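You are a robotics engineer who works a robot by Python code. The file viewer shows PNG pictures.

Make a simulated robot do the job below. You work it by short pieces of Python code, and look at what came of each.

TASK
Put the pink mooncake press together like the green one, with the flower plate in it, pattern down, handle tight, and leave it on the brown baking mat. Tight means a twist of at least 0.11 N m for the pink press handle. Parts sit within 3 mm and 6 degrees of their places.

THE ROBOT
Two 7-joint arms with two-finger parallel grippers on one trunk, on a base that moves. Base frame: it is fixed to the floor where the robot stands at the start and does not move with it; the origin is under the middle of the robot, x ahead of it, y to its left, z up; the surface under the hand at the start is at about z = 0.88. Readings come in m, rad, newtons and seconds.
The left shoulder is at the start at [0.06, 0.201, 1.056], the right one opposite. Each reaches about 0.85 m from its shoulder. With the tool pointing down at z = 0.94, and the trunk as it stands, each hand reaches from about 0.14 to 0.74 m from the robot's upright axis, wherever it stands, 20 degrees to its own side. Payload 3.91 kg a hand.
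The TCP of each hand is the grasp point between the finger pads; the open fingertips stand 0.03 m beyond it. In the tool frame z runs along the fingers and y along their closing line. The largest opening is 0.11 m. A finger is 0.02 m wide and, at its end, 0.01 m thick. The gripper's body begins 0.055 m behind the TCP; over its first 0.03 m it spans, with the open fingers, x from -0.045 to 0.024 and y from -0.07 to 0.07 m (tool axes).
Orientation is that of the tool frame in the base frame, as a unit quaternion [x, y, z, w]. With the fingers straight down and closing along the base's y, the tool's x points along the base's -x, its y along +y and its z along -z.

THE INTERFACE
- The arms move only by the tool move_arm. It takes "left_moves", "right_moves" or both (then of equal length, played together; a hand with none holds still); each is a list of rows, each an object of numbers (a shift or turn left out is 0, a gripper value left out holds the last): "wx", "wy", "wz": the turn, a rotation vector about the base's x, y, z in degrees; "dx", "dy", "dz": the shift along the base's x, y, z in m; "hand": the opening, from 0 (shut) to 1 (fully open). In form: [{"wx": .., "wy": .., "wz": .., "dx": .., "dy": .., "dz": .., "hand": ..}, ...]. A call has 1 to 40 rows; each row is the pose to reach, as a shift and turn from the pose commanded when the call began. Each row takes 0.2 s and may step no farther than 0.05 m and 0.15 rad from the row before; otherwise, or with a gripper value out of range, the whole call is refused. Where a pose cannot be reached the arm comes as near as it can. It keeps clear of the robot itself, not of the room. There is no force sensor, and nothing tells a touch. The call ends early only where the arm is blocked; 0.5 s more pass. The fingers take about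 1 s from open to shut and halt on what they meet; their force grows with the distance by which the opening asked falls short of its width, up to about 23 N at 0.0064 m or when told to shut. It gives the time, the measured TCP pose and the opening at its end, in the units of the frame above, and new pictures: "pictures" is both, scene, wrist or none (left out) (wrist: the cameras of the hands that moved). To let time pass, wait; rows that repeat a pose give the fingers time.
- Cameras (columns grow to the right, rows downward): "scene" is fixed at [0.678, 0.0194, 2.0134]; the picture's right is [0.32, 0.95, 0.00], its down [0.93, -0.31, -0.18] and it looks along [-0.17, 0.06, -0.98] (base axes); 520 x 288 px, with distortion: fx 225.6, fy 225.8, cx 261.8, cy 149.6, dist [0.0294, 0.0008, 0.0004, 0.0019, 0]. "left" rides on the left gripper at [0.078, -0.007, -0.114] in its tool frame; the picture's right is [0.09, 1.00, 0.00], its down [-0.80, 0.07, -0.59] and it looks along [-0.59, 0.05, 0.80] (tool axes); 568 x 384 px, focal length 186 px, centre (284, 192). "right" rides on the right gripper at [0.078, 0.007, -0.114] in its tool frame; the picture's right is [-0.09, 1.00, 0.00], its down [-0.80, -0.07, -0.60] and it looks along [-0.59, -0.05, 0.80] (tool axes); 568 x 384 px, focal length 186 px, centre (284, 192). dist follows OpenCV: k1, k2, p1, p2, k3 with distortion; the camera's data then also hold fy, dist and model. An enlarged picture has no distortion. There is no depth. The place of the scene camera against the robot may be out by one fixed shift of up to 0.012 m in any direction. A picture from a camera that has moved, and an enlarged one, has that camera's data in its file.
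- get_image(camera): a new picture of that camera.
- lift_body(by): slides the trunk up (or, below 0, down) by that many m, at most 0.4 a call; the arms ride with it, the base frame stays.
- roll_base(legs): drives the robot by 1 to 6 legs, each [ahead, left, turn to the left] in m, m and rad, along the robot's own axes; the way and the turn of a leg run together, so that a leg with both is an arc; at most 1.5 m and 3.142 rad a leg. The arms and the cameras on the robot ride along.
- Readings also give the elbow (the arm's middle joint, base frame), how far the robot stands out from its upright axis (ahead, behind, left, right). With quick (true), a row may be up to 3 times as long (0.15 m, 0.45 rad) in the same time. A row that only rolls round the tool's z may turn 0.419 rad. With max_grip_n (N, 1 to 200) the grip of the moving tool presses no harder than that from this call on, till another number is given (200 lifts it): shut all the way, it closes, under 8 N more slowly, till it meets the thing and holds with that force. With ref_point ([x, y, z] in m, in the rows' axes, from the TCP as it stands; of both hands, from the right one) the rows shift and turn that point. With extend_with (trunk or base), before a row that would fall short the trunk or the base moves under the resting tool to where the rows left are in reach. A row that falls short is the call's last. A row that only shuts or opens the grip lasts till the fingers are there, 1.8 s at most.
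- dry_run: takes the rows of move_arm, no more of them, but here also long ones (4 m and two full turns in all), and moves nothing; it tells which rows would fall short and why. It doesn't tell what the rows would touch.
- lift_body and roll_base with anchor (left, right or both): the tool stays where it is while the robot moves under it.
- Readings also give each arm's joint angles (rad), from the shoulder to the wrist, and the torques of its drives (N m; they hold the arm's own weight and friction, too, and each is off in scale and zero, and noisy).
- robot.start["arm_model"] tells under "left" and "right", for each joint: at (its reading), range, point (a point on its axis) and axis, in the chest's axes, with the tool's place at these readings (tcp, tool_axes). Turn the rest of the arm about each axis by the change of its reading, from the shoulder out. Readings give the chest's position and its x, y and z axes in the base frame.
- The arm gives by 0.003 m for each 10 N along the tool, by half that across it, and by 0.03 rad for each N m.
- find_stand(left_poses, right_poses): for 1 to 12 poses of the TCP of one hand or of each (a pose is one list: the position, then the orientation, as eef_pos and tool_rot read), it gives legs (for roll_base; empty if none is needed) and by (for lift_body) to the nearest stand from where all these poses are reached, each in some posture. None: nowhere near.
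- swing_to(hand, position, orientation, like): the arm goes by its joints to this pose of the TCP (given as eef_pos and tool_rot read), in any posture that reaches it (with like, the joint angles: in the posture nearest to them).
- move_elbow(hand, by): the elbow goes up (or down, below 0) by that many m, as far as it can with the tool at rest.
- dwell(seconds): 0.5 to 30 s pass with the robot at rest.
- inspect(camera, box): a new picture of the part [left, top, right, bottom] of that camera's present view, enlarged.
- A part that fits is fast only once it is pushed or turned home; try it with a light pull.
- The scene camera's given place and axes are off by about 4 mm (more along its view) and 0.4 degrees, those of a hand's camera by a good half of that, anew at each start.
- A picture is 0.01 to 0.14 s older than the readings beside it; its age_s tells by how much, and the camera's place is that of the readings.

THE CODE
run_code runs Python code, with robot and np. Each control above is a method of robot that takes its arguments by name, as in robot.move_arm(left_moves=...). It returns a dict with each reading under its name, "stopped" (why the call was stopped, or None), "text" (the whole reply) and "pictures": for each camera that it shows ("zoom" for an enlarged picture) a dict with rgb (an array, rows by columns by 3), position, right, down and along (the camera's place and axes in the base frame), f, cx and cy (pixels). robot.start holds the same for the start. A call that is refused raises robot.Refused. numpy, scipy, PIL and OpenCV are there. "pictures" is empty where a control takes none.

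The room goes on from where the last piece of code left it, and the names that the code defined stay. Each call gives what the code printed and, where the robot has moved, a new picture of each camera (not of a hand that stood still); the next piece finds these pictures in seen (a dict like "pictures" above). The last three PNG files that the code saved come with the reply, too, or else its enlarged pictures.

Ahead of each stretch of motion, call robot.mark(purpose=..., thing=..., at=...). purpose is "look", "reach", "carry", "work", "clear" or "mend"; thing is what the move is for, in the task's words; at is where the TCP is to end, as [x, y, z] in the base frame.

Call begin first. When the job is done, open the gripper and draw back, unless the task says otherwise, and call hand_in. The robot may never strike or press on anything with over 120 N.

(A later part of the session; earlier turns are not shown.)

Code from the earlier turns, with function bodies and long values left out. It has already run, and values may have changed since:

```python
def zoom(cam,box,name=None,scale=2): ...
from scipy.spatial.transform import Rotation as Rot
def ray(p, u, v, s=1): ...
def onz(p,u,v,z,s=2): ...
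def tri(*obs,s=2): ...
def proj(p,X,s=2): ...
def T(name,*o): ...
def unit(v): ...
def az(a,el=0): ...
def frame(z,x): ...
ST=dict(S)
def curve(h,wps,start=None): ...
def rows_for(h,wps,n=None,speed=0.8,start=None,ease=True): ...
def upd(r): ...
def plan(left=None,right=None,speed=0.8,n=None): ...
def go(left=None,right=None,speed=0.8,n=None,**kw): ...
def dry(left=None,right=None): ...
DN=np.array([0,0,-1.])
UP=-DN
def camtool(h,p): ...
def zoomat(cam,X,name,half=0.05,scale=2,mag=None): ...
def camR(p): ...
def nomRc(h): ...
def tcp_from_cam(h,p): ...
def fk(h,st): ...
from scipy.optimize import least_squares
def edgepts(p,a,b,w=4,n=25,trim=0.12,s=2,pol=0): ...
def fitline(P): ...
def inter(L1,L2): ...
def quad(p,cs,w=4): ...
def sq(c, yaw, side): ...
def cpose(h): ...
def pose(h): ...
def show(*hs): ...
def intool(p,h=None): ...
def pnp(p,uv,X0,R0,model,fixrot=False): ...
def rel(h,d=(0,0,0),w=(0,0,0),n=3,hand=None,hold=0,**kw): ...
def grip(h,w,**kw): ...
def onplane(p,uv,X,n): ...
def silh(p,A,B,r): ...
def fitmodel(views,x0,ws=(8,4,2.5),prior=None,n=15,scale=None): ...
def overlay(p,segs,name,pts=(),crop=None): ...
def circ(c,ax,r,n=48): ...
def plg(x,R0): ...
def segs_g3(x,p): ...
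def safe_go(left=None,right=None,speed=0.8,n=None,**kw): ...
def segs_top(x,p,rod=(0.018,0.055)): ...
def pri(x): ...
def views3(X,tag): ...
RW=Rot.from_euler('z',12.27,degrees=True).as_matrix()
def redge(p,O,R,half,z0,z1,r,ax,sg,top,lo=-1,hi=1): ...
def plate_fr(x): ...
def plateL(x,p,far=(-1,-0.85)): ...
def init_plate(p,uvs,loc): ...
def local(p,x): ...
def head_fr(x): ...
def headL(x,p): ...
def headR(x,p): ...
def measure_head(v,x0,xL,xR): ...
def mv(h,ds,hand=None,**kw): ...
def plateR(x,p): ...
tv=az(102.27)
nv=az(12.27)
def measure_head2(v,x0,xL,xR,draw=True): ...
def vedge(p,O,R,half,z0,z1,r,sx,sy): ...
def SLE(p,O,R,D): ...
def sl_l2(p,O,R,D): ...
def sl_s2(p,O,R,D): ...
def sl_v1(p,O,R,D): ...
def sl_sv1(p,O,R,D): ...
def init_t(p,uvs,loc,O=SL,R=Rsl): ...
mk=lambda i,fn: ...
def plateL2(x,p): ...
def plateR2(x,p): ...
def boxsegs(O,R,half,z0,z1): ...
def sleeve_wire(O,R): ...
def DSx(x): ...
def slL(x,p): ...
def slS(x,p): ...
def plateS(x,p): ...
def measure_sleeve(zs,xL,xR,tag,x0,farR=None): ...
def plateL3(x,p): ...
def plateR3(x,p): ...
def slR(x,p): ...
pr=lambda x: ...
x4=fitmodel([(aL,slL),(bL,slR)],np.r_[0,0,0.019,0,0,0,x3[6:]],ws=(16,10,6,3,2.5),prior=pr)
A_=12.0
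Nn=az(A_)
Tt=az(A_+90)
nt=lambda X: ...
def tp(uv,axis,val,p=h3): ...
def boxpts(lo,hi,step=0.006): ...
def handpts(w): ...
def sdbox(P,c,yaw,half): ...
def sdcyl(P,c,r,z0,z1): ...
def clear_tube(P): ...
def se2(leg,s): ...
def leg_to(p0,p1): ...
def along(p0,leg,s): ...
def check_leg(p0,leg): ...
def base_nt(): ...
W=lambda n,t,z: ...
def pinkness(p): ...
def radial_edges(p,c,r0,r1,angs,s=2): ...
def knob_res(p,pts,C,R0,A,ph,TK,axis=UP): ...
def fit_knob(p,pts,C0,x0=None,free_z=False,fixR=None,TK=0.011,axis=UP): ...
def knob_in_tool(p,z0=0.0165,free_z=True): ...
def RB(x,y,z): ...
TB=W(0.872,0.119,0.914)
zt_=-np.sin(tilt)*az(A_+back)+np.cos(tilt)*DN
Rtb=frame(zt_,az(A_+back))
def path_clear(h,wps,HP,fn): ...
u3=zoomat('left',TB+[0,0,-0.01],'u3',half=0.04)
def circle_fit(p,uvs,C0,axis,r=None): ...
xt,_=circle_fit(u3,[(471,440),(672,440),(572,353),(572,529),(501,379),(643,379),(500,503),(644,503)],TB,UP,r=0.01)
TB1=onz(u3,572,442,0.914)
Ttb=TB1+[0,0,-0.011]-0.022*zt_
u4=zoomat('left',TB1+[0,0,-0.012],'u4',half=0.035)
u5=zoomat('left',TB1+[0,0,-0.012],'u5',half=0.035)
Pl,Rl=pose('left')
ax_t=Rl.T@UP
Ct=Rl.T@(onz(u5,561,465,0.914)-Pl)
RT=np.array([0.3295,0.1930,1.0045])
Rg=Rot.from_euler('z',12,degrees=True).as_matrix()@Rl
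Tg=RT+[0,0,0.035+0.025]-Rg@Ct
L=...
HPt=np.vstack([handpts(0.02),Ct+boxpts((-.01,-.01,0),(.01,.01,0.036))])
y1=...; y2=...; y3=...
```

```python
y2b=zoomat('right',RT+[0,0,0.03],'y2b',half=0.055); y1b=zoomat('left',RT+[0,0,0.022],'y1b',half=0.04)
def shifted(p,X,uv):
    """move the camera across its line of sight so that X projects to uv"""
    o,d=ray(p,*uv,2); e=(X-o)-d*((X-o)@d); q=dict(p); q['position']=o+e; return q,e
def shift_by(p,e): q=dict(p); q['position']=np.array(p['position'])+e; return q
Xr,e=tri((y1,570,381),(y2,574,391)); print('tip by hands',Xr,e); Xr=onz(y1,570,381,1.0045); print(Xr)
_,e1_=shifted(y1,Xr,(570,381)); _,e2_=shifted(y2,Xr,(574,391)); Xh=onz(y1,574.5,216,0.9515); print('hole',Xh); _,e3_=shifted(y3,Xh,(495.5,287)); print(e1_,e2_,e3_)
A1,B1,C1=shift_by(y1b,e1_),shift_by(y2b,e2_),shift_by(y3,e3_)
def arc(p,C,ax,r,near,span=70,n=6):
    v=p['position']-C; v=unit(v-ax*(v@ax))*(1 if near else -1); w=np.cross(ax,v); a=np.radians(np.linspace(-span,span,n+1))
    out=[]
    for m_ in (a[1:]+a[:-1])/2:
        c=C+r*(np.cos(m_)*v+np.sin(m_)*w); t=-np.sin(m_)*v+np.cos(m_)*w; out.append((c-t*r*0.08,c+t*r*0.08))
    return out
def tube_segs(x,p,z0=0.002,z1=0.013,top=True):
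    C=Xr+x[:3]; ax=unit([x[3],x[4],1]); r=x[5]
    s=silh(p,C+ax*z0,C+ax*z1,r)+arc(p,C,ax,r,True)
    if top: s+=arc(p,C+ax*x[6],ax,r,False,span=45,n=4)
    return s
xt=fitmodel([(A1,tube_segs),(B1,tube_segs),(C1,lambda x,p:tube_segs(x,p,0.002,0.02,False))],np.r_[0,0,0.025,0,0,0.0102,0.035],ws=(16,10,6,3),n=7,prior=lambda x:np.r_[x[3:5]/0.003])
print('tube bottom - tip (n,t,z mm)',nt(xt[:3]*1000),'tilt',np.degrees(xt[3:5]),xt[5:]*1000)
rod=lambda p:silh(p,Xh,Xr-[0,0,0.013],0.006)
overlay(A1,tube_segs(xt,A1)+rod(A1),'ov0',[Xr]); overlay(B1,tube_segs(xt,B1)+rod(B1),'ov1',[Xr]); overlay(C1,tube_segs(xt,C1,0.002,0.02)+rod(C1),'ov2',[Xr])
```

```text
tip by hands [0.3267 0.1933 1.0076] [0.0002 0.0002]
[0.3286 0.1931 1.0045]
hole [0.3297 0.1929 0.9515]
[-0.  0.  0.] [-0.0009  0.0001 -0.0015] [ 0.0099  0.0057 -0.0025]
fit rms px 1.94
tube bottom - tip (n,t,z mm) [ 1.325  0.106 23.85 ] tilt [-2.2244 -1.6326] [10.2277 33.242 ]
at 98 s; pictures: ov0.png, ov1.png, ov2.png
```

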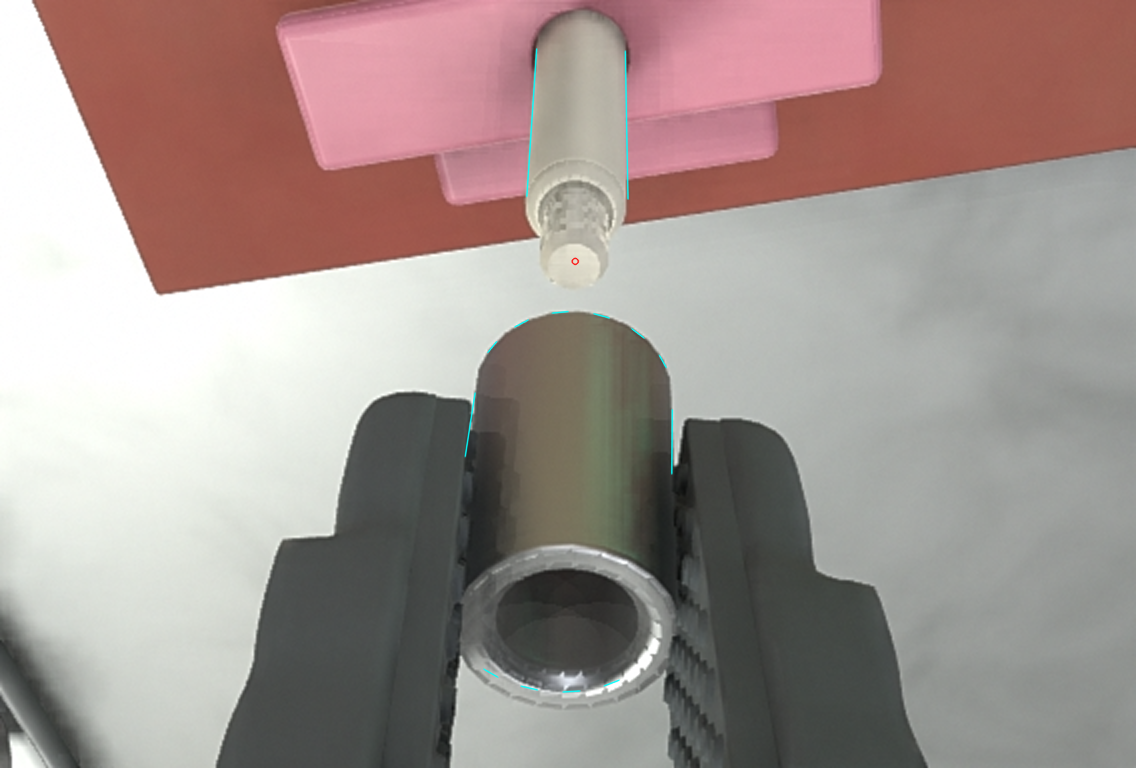

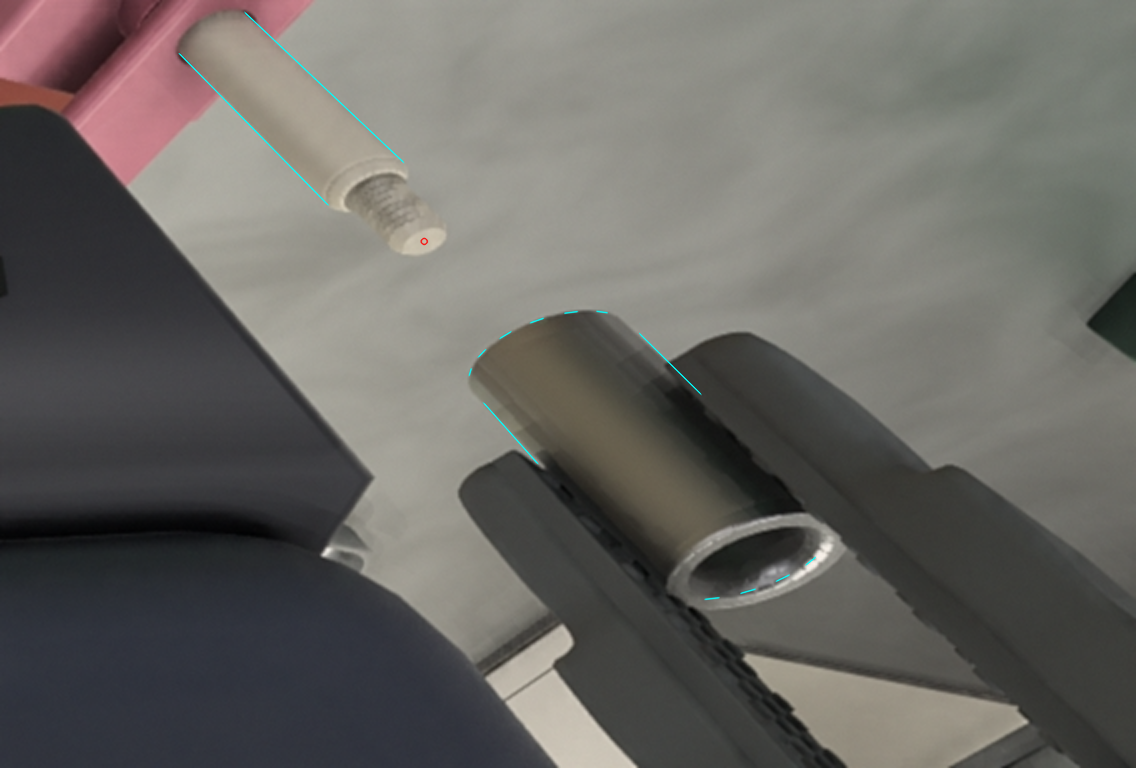

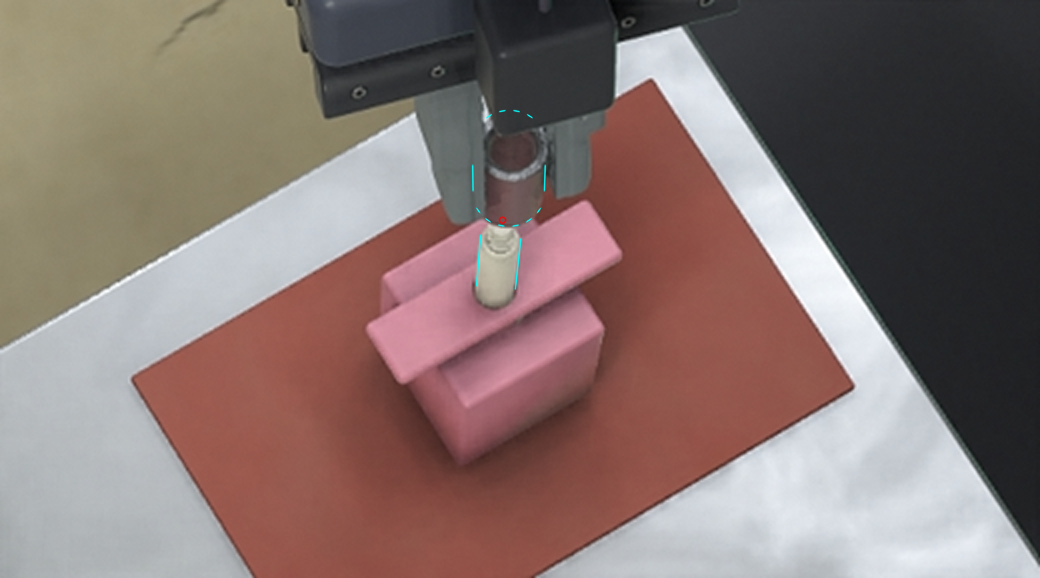

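```python
def tube2(x,p,sides=(0,1),z1=0.011,span=70):
    C=Xr+x[:3]; s=silh(p,C+UP*0.001,C+UP*z1,x[3]); return [s[i] for i in sides]+arc(p,C,UP,x[3],True,span=span)
sc=lambda x,p:[max(silh(p,Xr+x[:3]+UP*0.001,Xr+x[:3]+UP*0.02,x[3]),key=lambda g:proj(p,g[0])[0])]+arc(p,Xr+x[:3],UP,x[3],True,span=45,n=4)
for vs in ([(A1,tube2),(B1,tube2)],[(A1,tube2),(B1,tube2),(C1,sc)]):
    xt=fitmodel(vs,np.r_[0.001,0,0.024,0.0102],ws=(8,5,3),n=7); print(nt(xt[:3]*1000),xt[3])
Xt,e=tri((A1,568,626),(B1,756,561)); print('top centre - tip',nt((Xt-Xr)*1000),e)
Xt,e=tri((A1,568,626),(C1,514,152)); print('top centre (left+scene)',nt((Xt-Xr)*1000),e)
Pl,Rl=pose('left'); print('from grasp',nt((Pl+Rl@Ct-Xr)*1000),Rl@ax_t)
overlay(A1,tube2(xt,A1),'ov0',[Xr,Xr+xt[:3]+UP*0.035]); overlay(B1,tube2(xt,B1),'ov1',[Xr,Xr+xt[:3]+UP*0.035]); overlay(C1,sc(xt,C1),'ov2',[Xr,Xr+xt[:3]+UP*0.035])
```

```text
fit rms px 0.76
[ 1.079  0.038 23.664] 0.010155093708620298
fit rms px 0.88
[ 1.245 -0.021 23.585] 0.01022803407945852
top centre - tip [ 0.221  0.452 58.895] [0.0001 0.0001]
top centre (left+scene) [ 2.447 -0.126 56.522] [0.0002 0.0002]
from grasp [ 1.203  0.51  58.329] [-0.0013  0.005   1.    ]
at 98 s; pictures: ov0.png, ov1.png, ov2.png
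```

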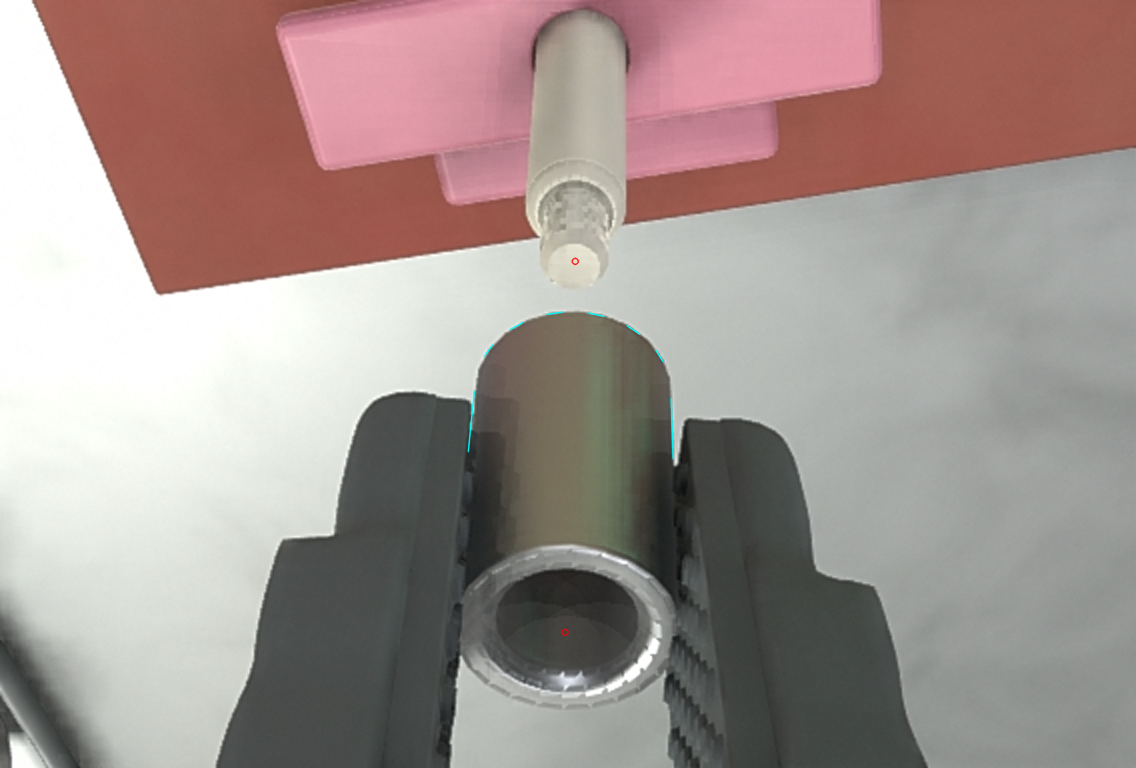

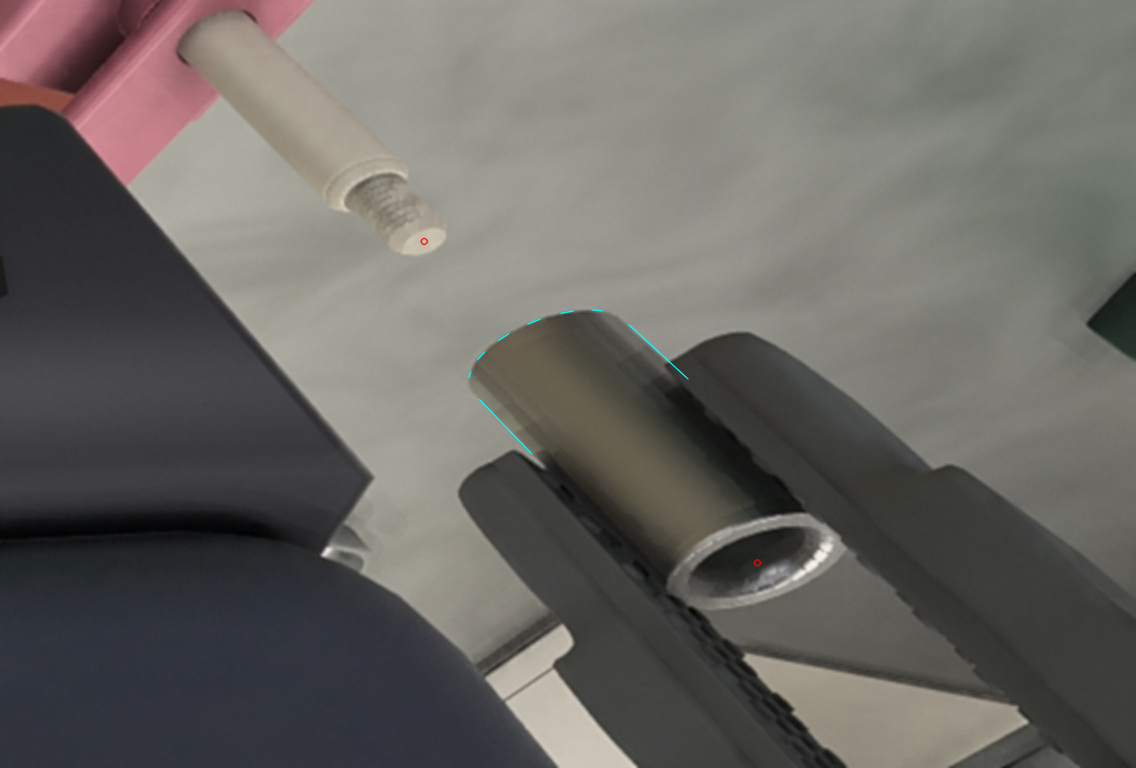

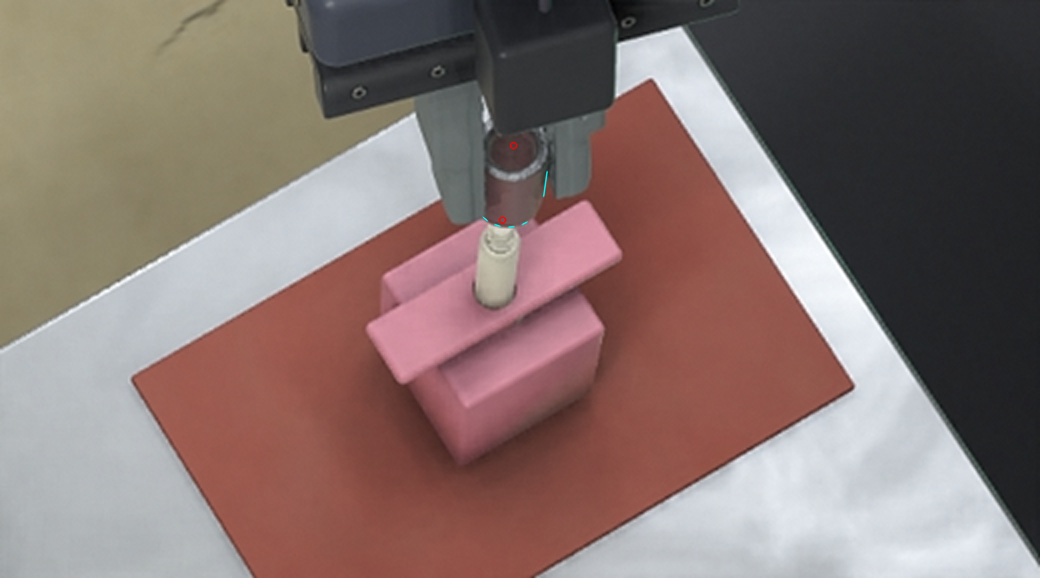

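```python
c_=-0.0009*Nn-0.0002*Tt
tq0=np.array(ST['left_joint torques'])
mv('left',[c_*0.6+[0,0,-0.005]]+[c_+[0,0,-z/1000] for z in (15,24,30,34,37,40)]); tq=np.array(ST['left_joint torques']); print(tq0,tq,pose('left')[0])
if abs(tq[1]-tq0[1])<2.2 and abs(tq[3]-tq0[3])<1.6:
    mv('left',[[0,0,-z/1000] for z in (5,14,23,30,34,36)]); show('left')
y4=zoomat('left',RT+[0,0,-0.03],'y4',half=0.05); y5=zoomat('right',RT+[0,0,-0.03],'y5',half=0.055)
```

```text
[ -4.73 -13.9    4.27  -4.29  -0.14   0.09  -0.07] [ -5.13 -13.68   4.34  -4.03  -0.17   0.09   0.02] [0.326  0.1936 1.0356]
left [0.3249 0.1937 0.9995] z [ 0.2087 -0.0124 -0.9779] x [-0.9767  0.0476 -0.2091] w 0.019 
   read-cam [ 1.275  -0.8701 -1.1139] fk-cam [ 0.3226  1.7392 -0.7086] 
   q [0.075, 0.759, 0.817, 1.655, -1.007, 1.436, 2.271] tq [-5.2, -13.77, 4.38, -3.99, -0.21, 0.11, -0.05]
at 101 s; pictures: scene, left, y4.png, y5.png
```

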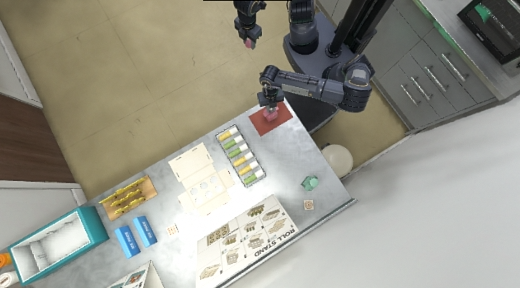

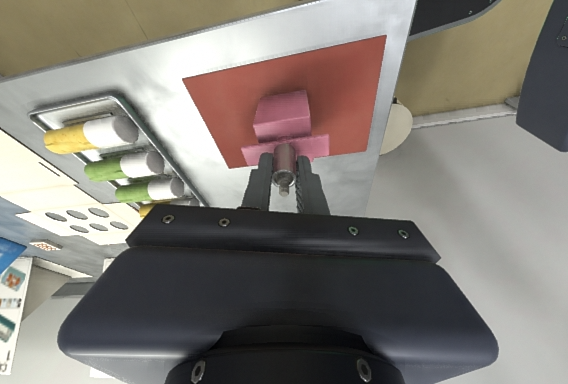

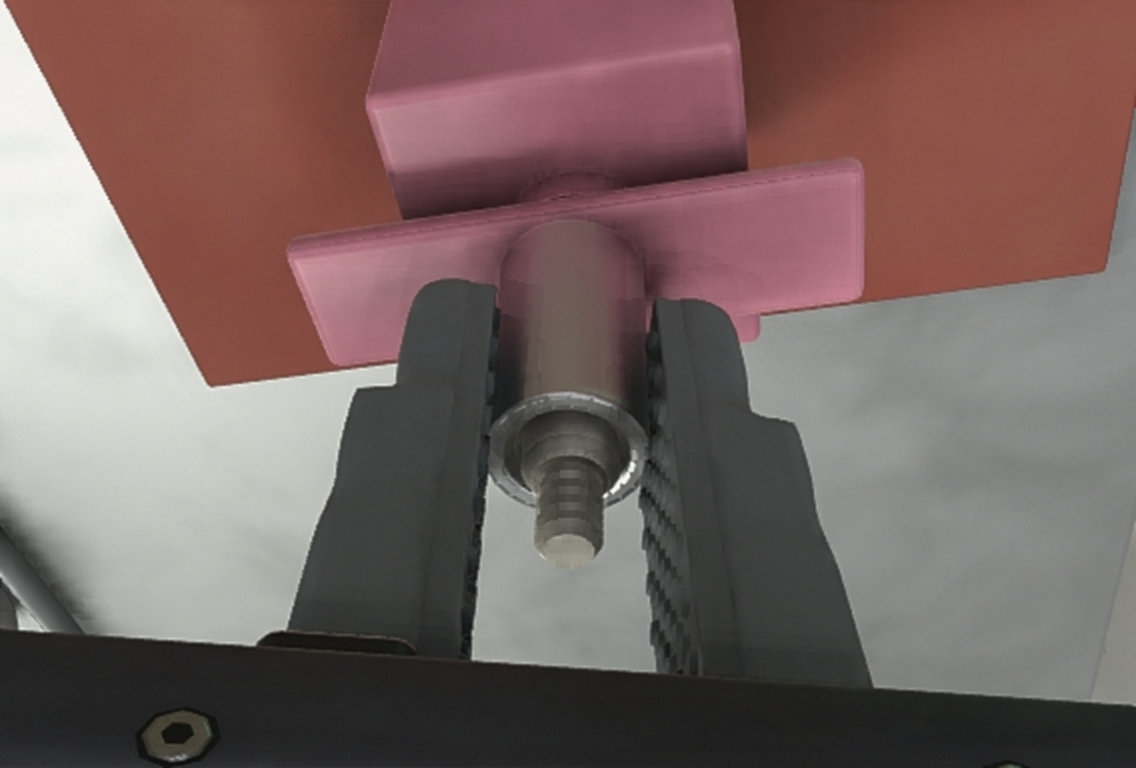

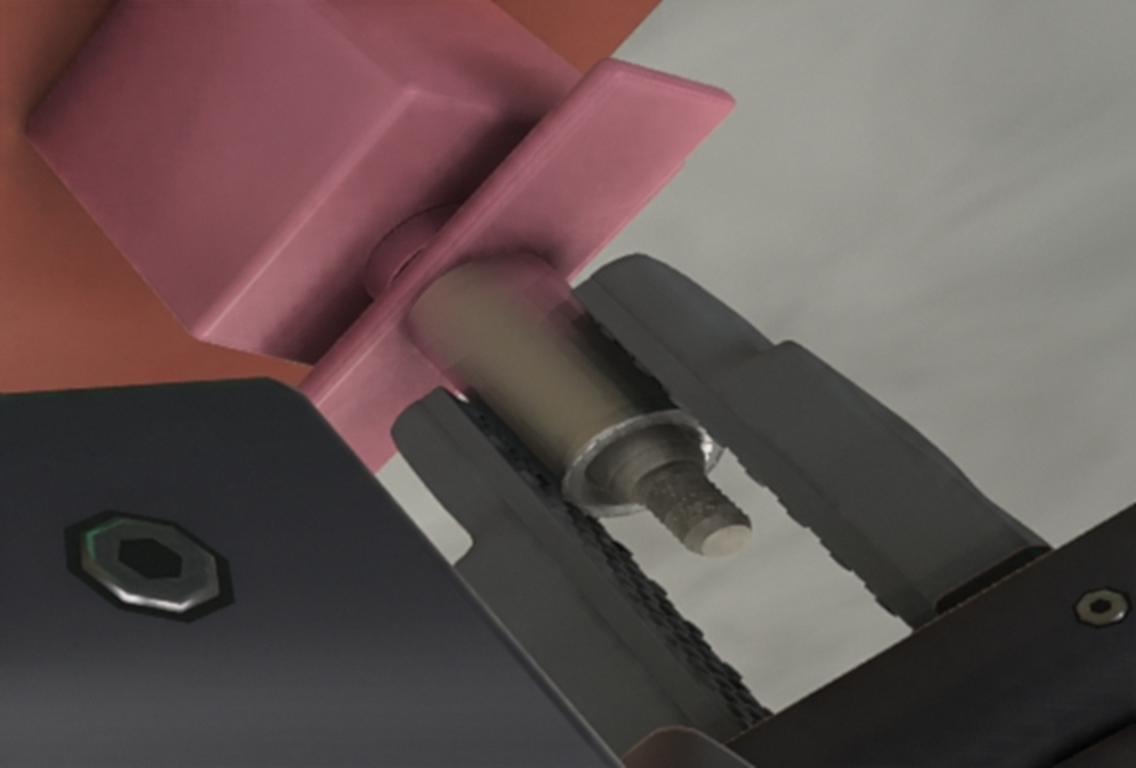

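```python
PC=np.array([0.3295,0.193,0.881])
bb=np.radians(70); Rh=frame(-np.sin(bb)*nv+np.cos(bb)*DN,UP)
Th=PC+[0,0,0.031]-0.027*Rh[:,2]
def tiltR(b): b=np.radians(b); return frame(-np.sin(b)*nv+np.cos(b)*DN,-nv*np.cos(b)+UP*np.sin(b))
Pl,Rl=pose('left'); Pr,Rr=pose('right')
L=[(Pl+0.035*nv+[0,0,0.012],frame(az(A_+180,-88),az(A_+172)),0.075),(PC+0.09*nv+[0,0,0.115],tiltR(35),0.075),(Th+0.065*nv+[0,0,0.022],Rh,0.075)]
Rhov=frame(DN,az(A_+270)); Thov=np.array([PC[0],PC[1],1.089])
Rw=[(Pr+0.05*Nn,frame(DN,az(A_+165)),None),(Pr+0.16*Nn-0.03*Tt,frame(DN,az(A_+220)),None),(Thov,Rhov,None)]
a=plan(L,Rw,0.9); t=robot.dry_run(**a)['text']; print(len(a['left_moves']),t)
dry(left=L+[(Th,Rh,None)])
def clear_press(P):
    c=np.array([PC@Nn,PC@Tt])
    return min(sdbox(P,np.r_[c,0.032],0,np.array([.0255,.0255,.03])).min(),sdbox(P,np.r_[c,0.070],0,np.array([.011,.04,.002])).min(),sdcyl(P,c,0.0102,0,0.107).min(),sdcyl(P,c,0.006,0,0.126).min()),P[:,2].min(),clear_tube(P)[0]
print(path_clear('left',L+[(Th,Rh,None)],handpts(0.075),clear_press).T.round(3))
```

```text
23 every row is in reach
every row is in reach
[[0.016 0.021 0.023 0.024 0.027 0.03  0.035 0.04  0.045 0.049 0.051 0.053 0.054 0.052 0.05  0.047 0.044 0.041 0.039 0.036 0.035 0.034 0.025 0.012
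  0.012]
 [0.088 0.092 0.097 0.1   0.101 0.1   0.098 0.096 0.094 0.092 0.09  0.088 0.086 0.084 0.08  0.076 0.071 0.066 0.06  0.054 0.049 0.041 0.033 0.026
  0.018]
 [0.34  0.331 0.318 0.307 0.295 0.283 0.27  0.256 0.24  0.225 0.207 0.189 0.174 0.159 0.142 0.123 0.103 0.08  0.058 0.04  0.033 0.034 0.044 0.06
  0.085]]
at 101 s; pictures: scene
```

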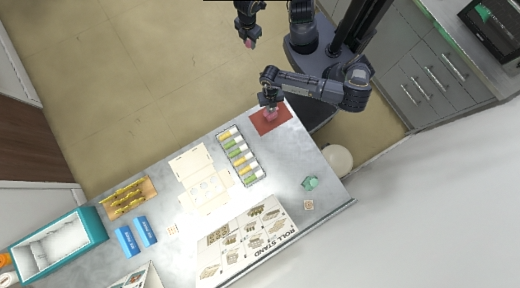

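```python
mv('left',[[0,0,-0.0015]])
robot.mark(purpose='clear',thing='metal tube of the pink press',at=pose('left')[0].tolist())
grip('left',0.075)
robot.mark(purpose='carry',thing='pink press handle',at=[PC[0],PC[1],1.04])
L=[(Pl+0.035*nv+[0,0,0.012],frame(az(A_+180,-88),az(A_+172)),None),(PC+0.085*nv+[0,0,0.115],tiltR(35),None),(Th+0.045*nv+[0,0,0.022],Rh,None)]
r=safe_go(left=L,right=Rw,speed=0.9)
f1=zoomat('left',RT+[0,0,-0.02],'f1',half=0.045); f2=zoomat('right',RT+[0,0,0.0],'f2',half=0.065); f3=zoomat('scene',RT,'f3',mag=8)
```

```text
left width 0.0745 t 102.7
rows 23 t 108.3
left [0.3993 0.2072 0.9422] z [-0.917  -0.2037 -0.343 ] x [-0.3355 -0.071   0.9393] w 0.0745 
   read-cam [ 0.1759 -0.4562  0.2889] fk-cam [0.9385 2.0726 0.7411] 
   q [1.035, 1.232, 1.22, 1.585, -0.274, 1.129, 1.532] tq [-5.07, -15.78, 6.78, 0.3, 1.01, 0.01, 0.01]
right [0.3301 0.1937 1.0893] z [-0.0005  0.0036 -1.    ] x [ 0.2015 -0.9795 -0.0036] w 0.0359 
   read-cam [ 0.1222  0.5792 -0.5859] fk-cam [1.0957 4.0963 0.7154] 
   q [-0.723, 0.794, -0.003, 1.141, -0.26, 1.445, -2.243] tq [-5.14, -15.23, 2.84, -6.2, 0.07, 0.16, 0.15]
at 108 s; pictures: scene, right, left, f1.png, f2.png, f3.png
```

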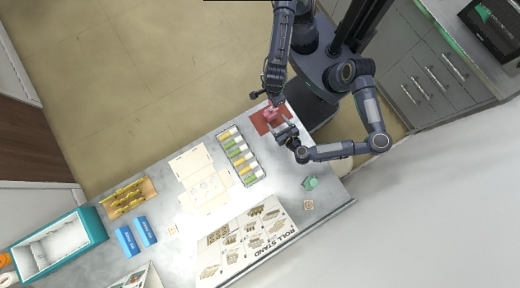

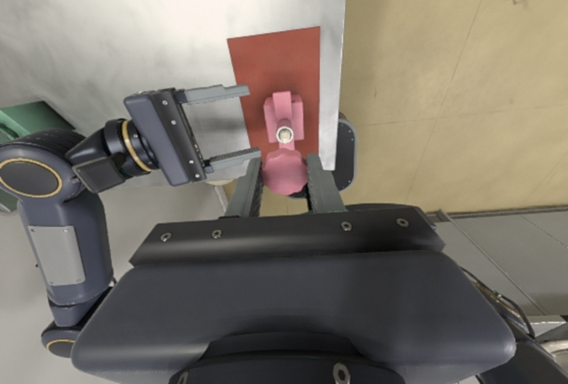

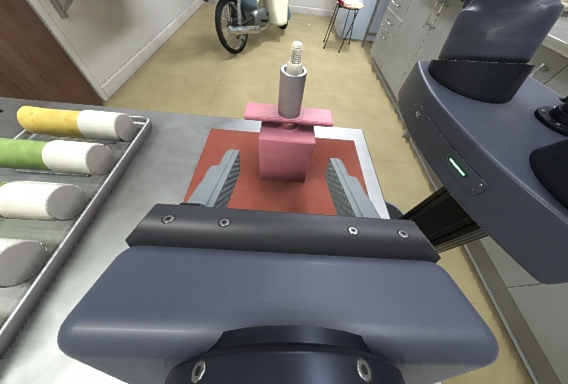

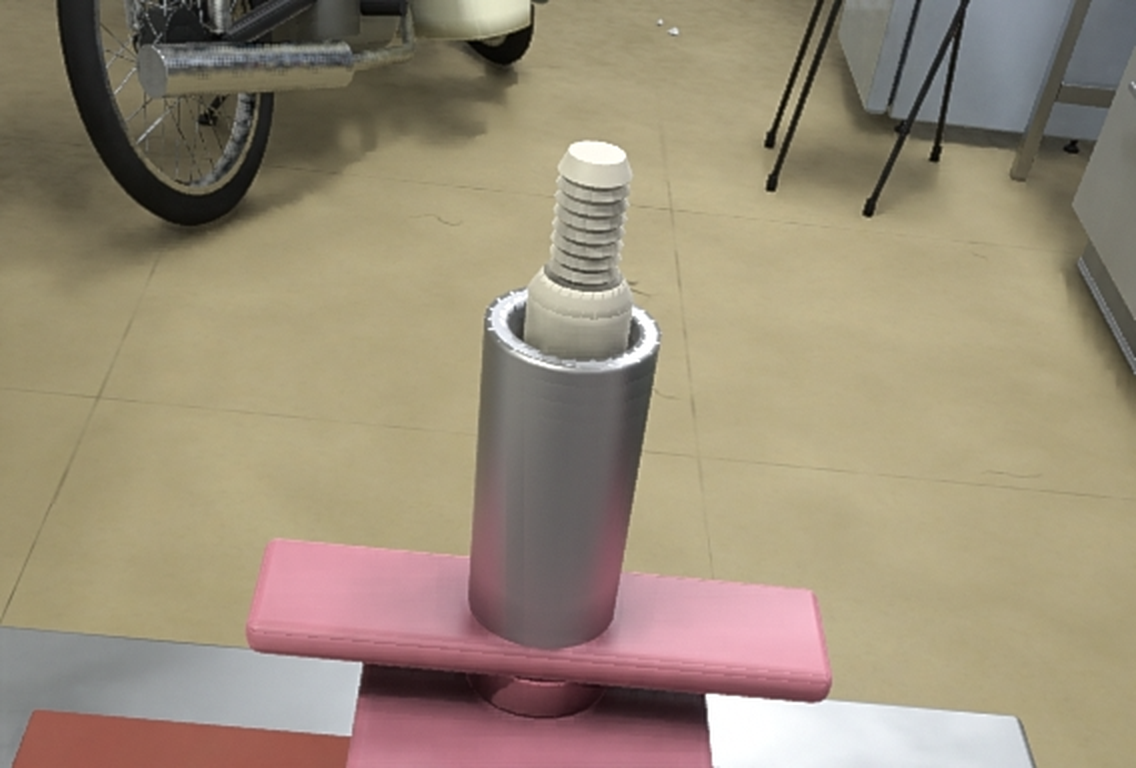

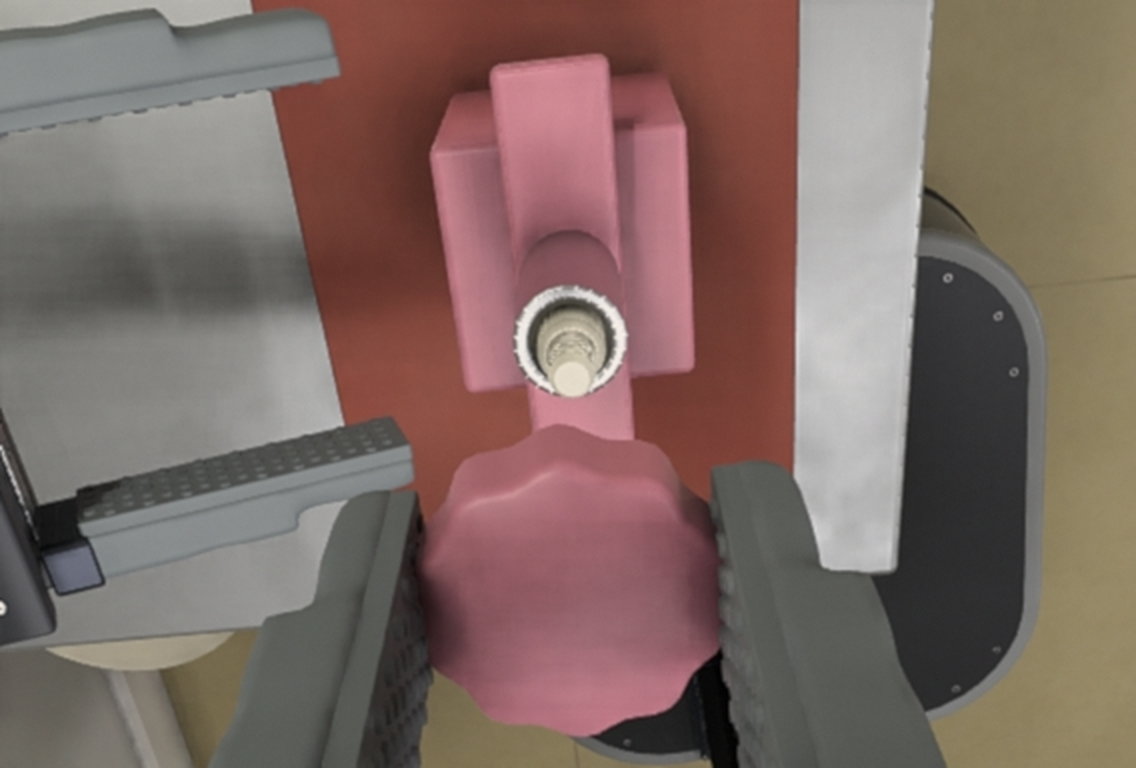

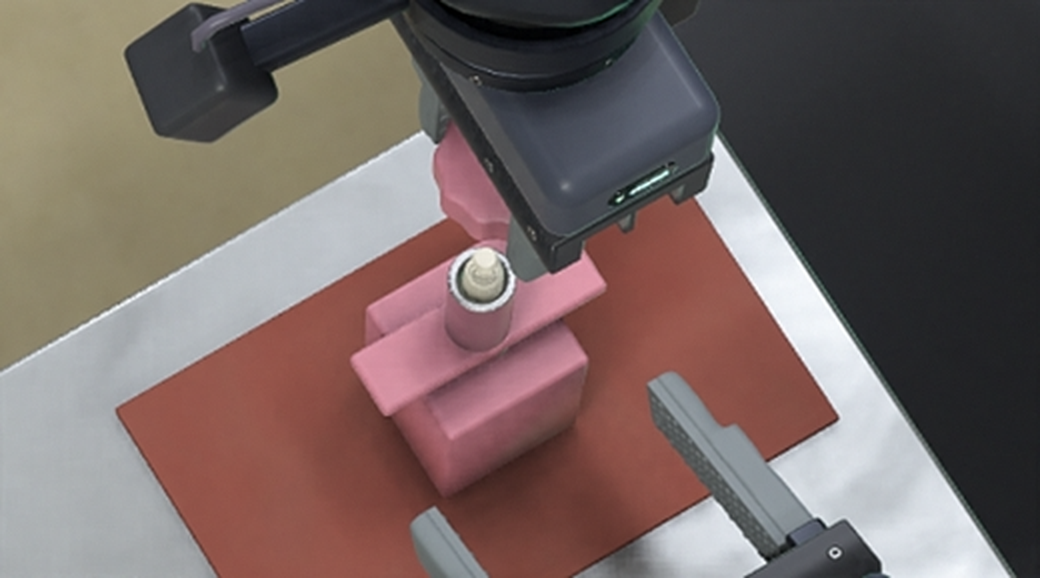

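```python
DS2=DSx(x4)
f4=zoomat('left',PC+[0,0,0.04],'f4',half=0.05)
def slN(x,p):
    B,F,V=SLE(p,PC+RW@x[:3],Rot.from_euler('z',x[3]).as_matrix()@RW,DS2); return [B(0,1,False),V(1,1,0.003,0.05),V(1,-1,0.003,0.05),F(1,1,True),F(1,-1,True),F(0,1,False,0.7,1),F(0,1,False,-1,-0.7)]
xn=fitmodel([(f4,slN)],np.zeros(4),ws=(24,14,8,4,2.5),prior=lambda x:np.r_[x[:3]/0.001]); print(xn[:3]*1000,np.degrees(xn[3]))
overlay(f4,slN(xn,f4),'ov0')
```

```text
fit rms px 1.11
[-2.0764 -0.1095  2.9759] -0.1696648756831284
at 108 s; pictures: f4.png, ov0.png
```

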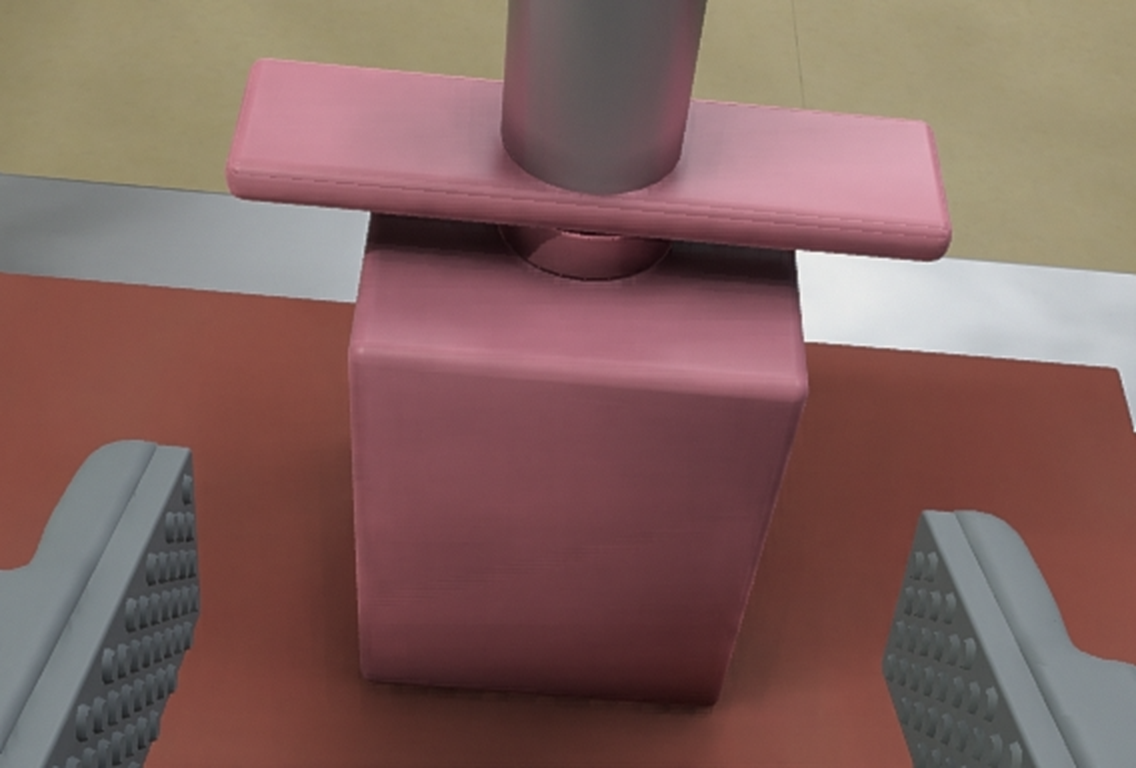

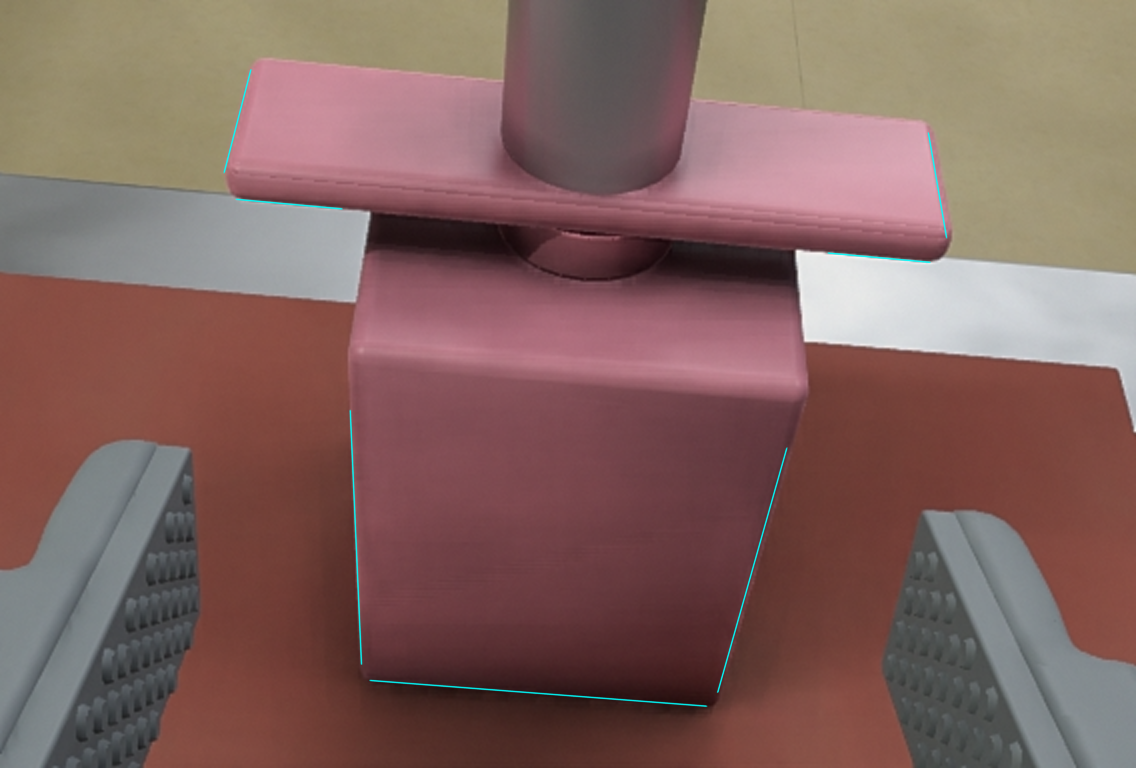

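```python
Th2=Th-0.002*nv+0.0003*tv+[0,0,0.006]
robot.mark(purpose='reach',thing='pink sleeve',at=Th2.tolist())
r=safe_go(left=[(Th2,Rh,None)],n=5)
grip('left',0); show()
f5=zoomat('left',RT+[0,0,-0.01],'f5',half=0.03); f6=zoomat('right',RT+[0,0,-0.02],'f6',half=0.045); f7=zoomat('scene',RT,'f7',mag=8)
```

```text
rows 5 t 109.7
left [0.3513 0.1991 0.9277] z [-0.9181 -0.2021 -0.3409] x [-0.3329 -0.0731  0.9401] w 0.0745 
   read-cam [ 2.5029  0.0956 -1.7111] fk-cam [0.4088 2.136  0.0073] 
   q [0.972, 1.274, 1.182, 1.66, -0.305, 0.99, 1.56] tq [-4.4, -15.33, 6.94, 0.61, 0.92, -0.02, -0.03]
left width 0.0504 t 111.0
left [0.3513 0.1995 0.9272] z [-0.9189 -0.2012 -0.3393] x [-0.3308 -0.0754  0.9407] w 0.0504 
   read-cam [ 2.1565 -0.0773 -0.6676] fk-cam [0.9396 1.7902 0.7108] 
   q [0.974, 1.274, 1.182, 1.66, -0.302, 0.99, 1.562] tq [-4.56, -15.28, 7.12, 0.75, 1.06, 0.02, -0.03]
right [0.3305 0.1933 1.0895] z [-0.0006  0.0036 -1.    ] x [ 0.2013 -0.9795 -0.0037] w 0.0359 
   read-cam [ 0.1104  0.573  -0.5892] fk-cam [0.6901 4.5619 0.2297] 
   q [-0.723, 0.796, -0.003, 1.14, -0.26, 1.447, -2.243] tq [-5.24, -15.31, 2.89, -6.13, 0.09, 0.16, 0.12]
at 111 s; pictures: scene, left, f5.png, f6.png, f7.png
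```

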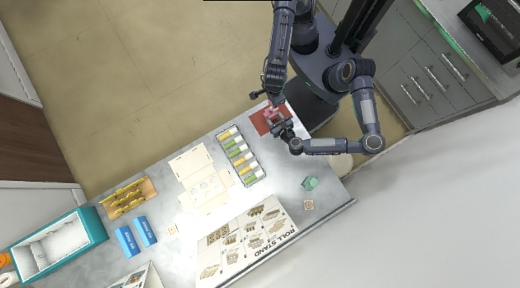

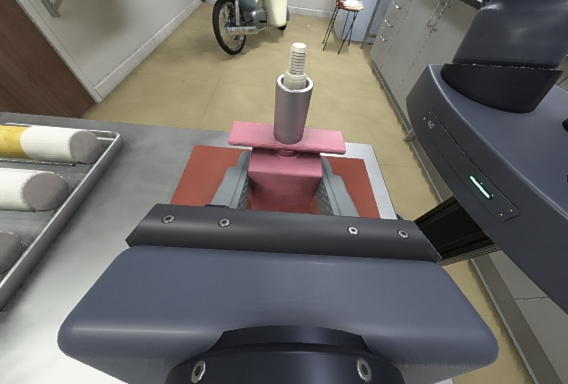

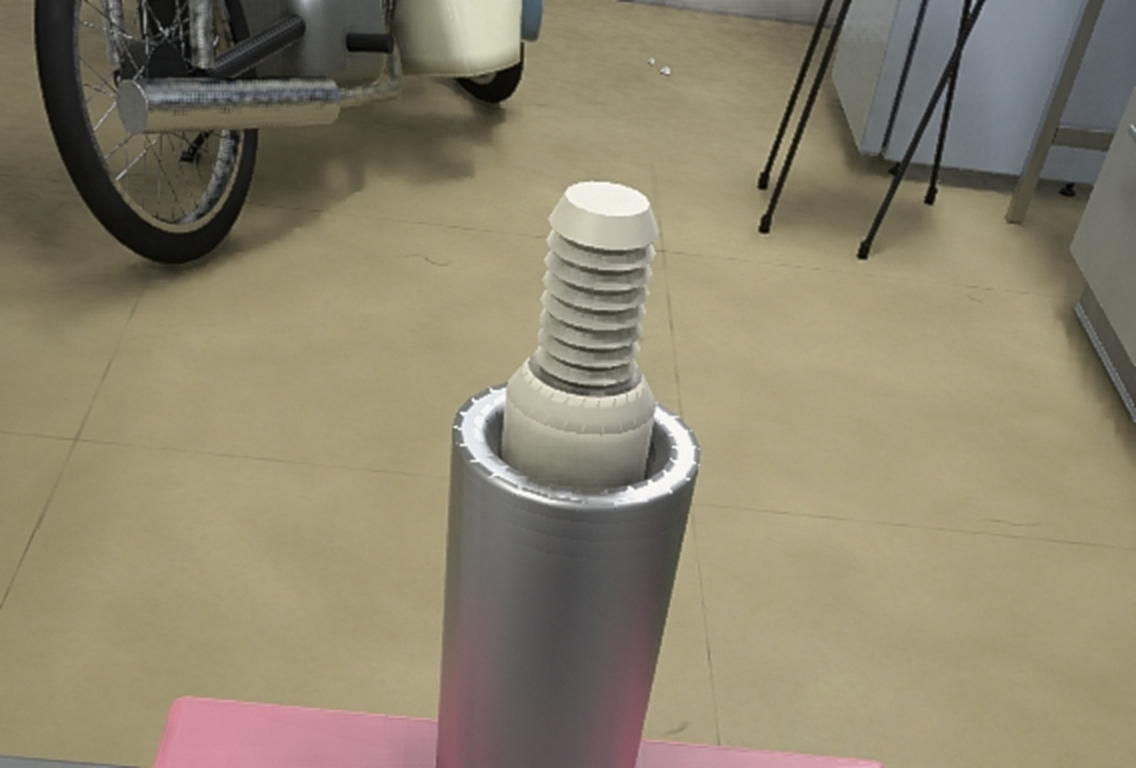

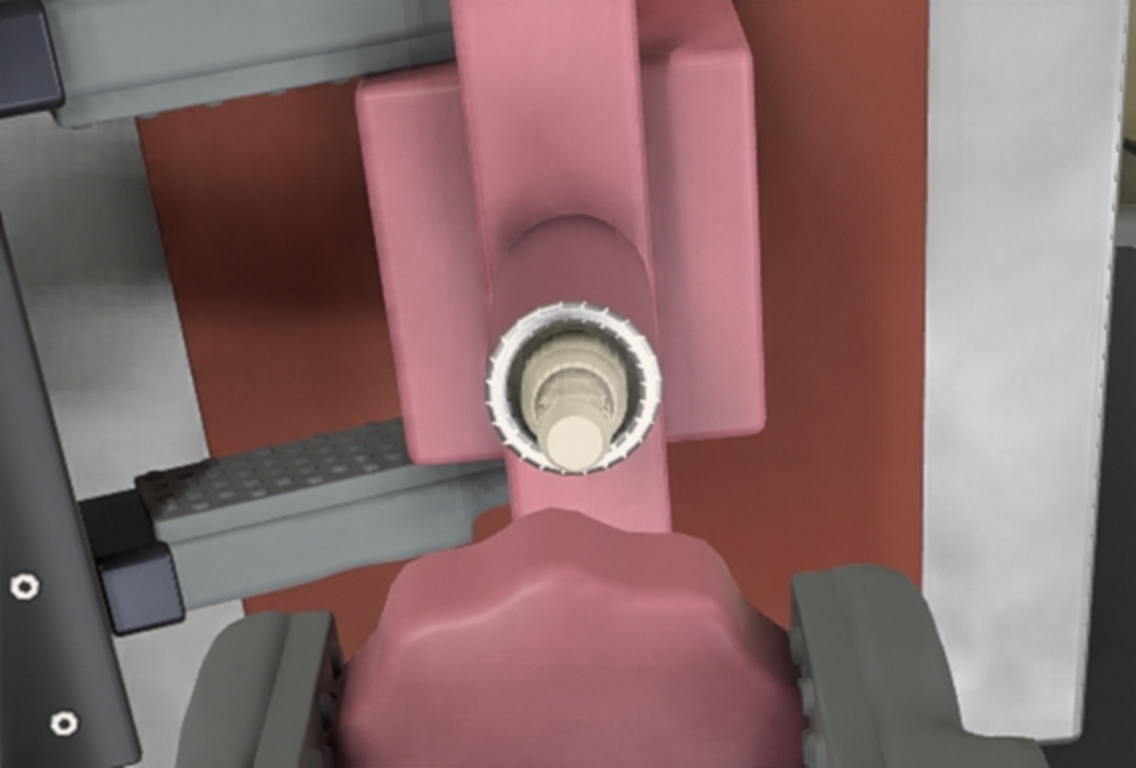

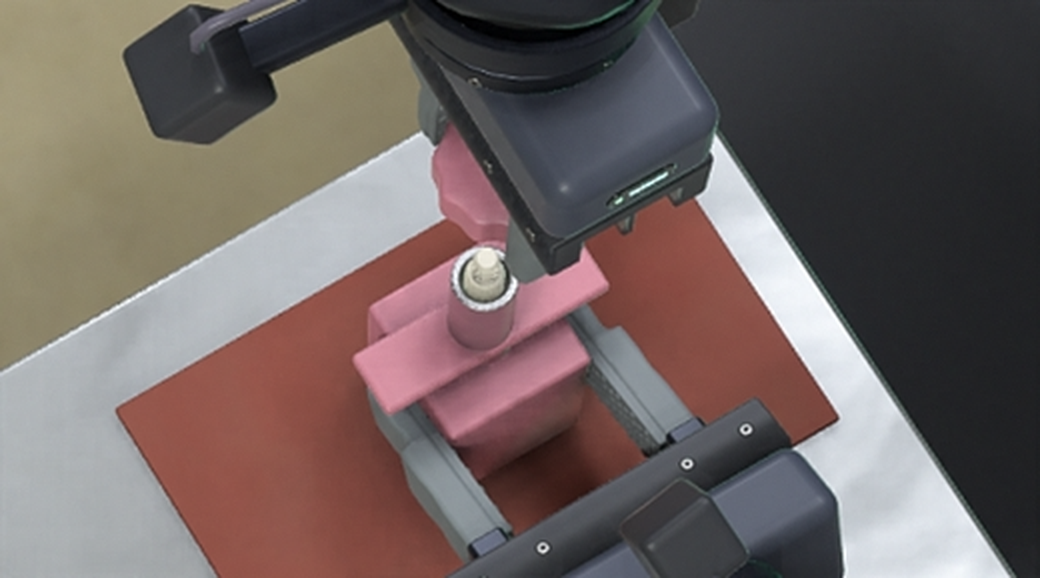

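```python
Pr,Rr=pose('right')
kf=zoomat('right',Pr+[0,0,-0.018],'kf',half=0.04); xk,_=knob_in_tool(kf)
Xt,e=tri((f6,576,443),(f5,607,199)); print('tip by both',Xt,e)
tipR=onz(f6,576,443,1.0058); hub=Pr+Rr@(xk[:3]+[0,0,0.024]); print('tip',tipR,'hub',hub,'diff nt',nt((hub-tipR)*1000),'axis',nt(Rr[:,2]*1000))
robot.mark(purpose='carry',thing='pink press handle',at=(Pr+tipR-hub).tolist())
Rv=frame(DN,Rr[:,0]); Tv=tipR+[0,0,0.0045]-Rv@(xk[:3]+[0,0,0.024])
r=safe_go(right=[(Tv,Rv,None)],n=6)
g5=zoomat('left',RT+[0,0,0.003],'g5',half=0.022); g6=zoomat('right',RT+[0,0,-0.02],'g6',half=0.055); g7=zoomat('scene',RT,'g7',mag=8)
```

```text
knob [0.0038 0.0013 0.0087] R0,A mm [19.35    0.7609] phase 0.17840347481607763 rms mm 1.455
tip by both [0.3288 0.1928 1.0057] [0.0013 0.0013]
tip [0.3291 0.1914 1.0058] hub [0.33   0.1894 1.0568] diff nt [ 0.407 -2.111 50.982] axis [   0.185    3.682 -999.993]
rows 6 t 112.6
right [0.3301 0.1954 1.0439] z [ 0.0001  0.0005 -1.    ] x [ 0.2032 -0.9791 -0.0004] w 0.0359 
   read-cam [ 0.2878  0.4517 -0.4357] fk-cam [-0.0034  3.9706  0.8841] 
   q [-0.702, 0.815, -0.002, 1.253, -0.274, 1.309, -2.224] tq [-4.3, -13.7, 2.7, -5.18, 0.08, 0.22, 0.09]
at 113 s; pictures: scene, right, g5.png, g6.png, g7.png
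```

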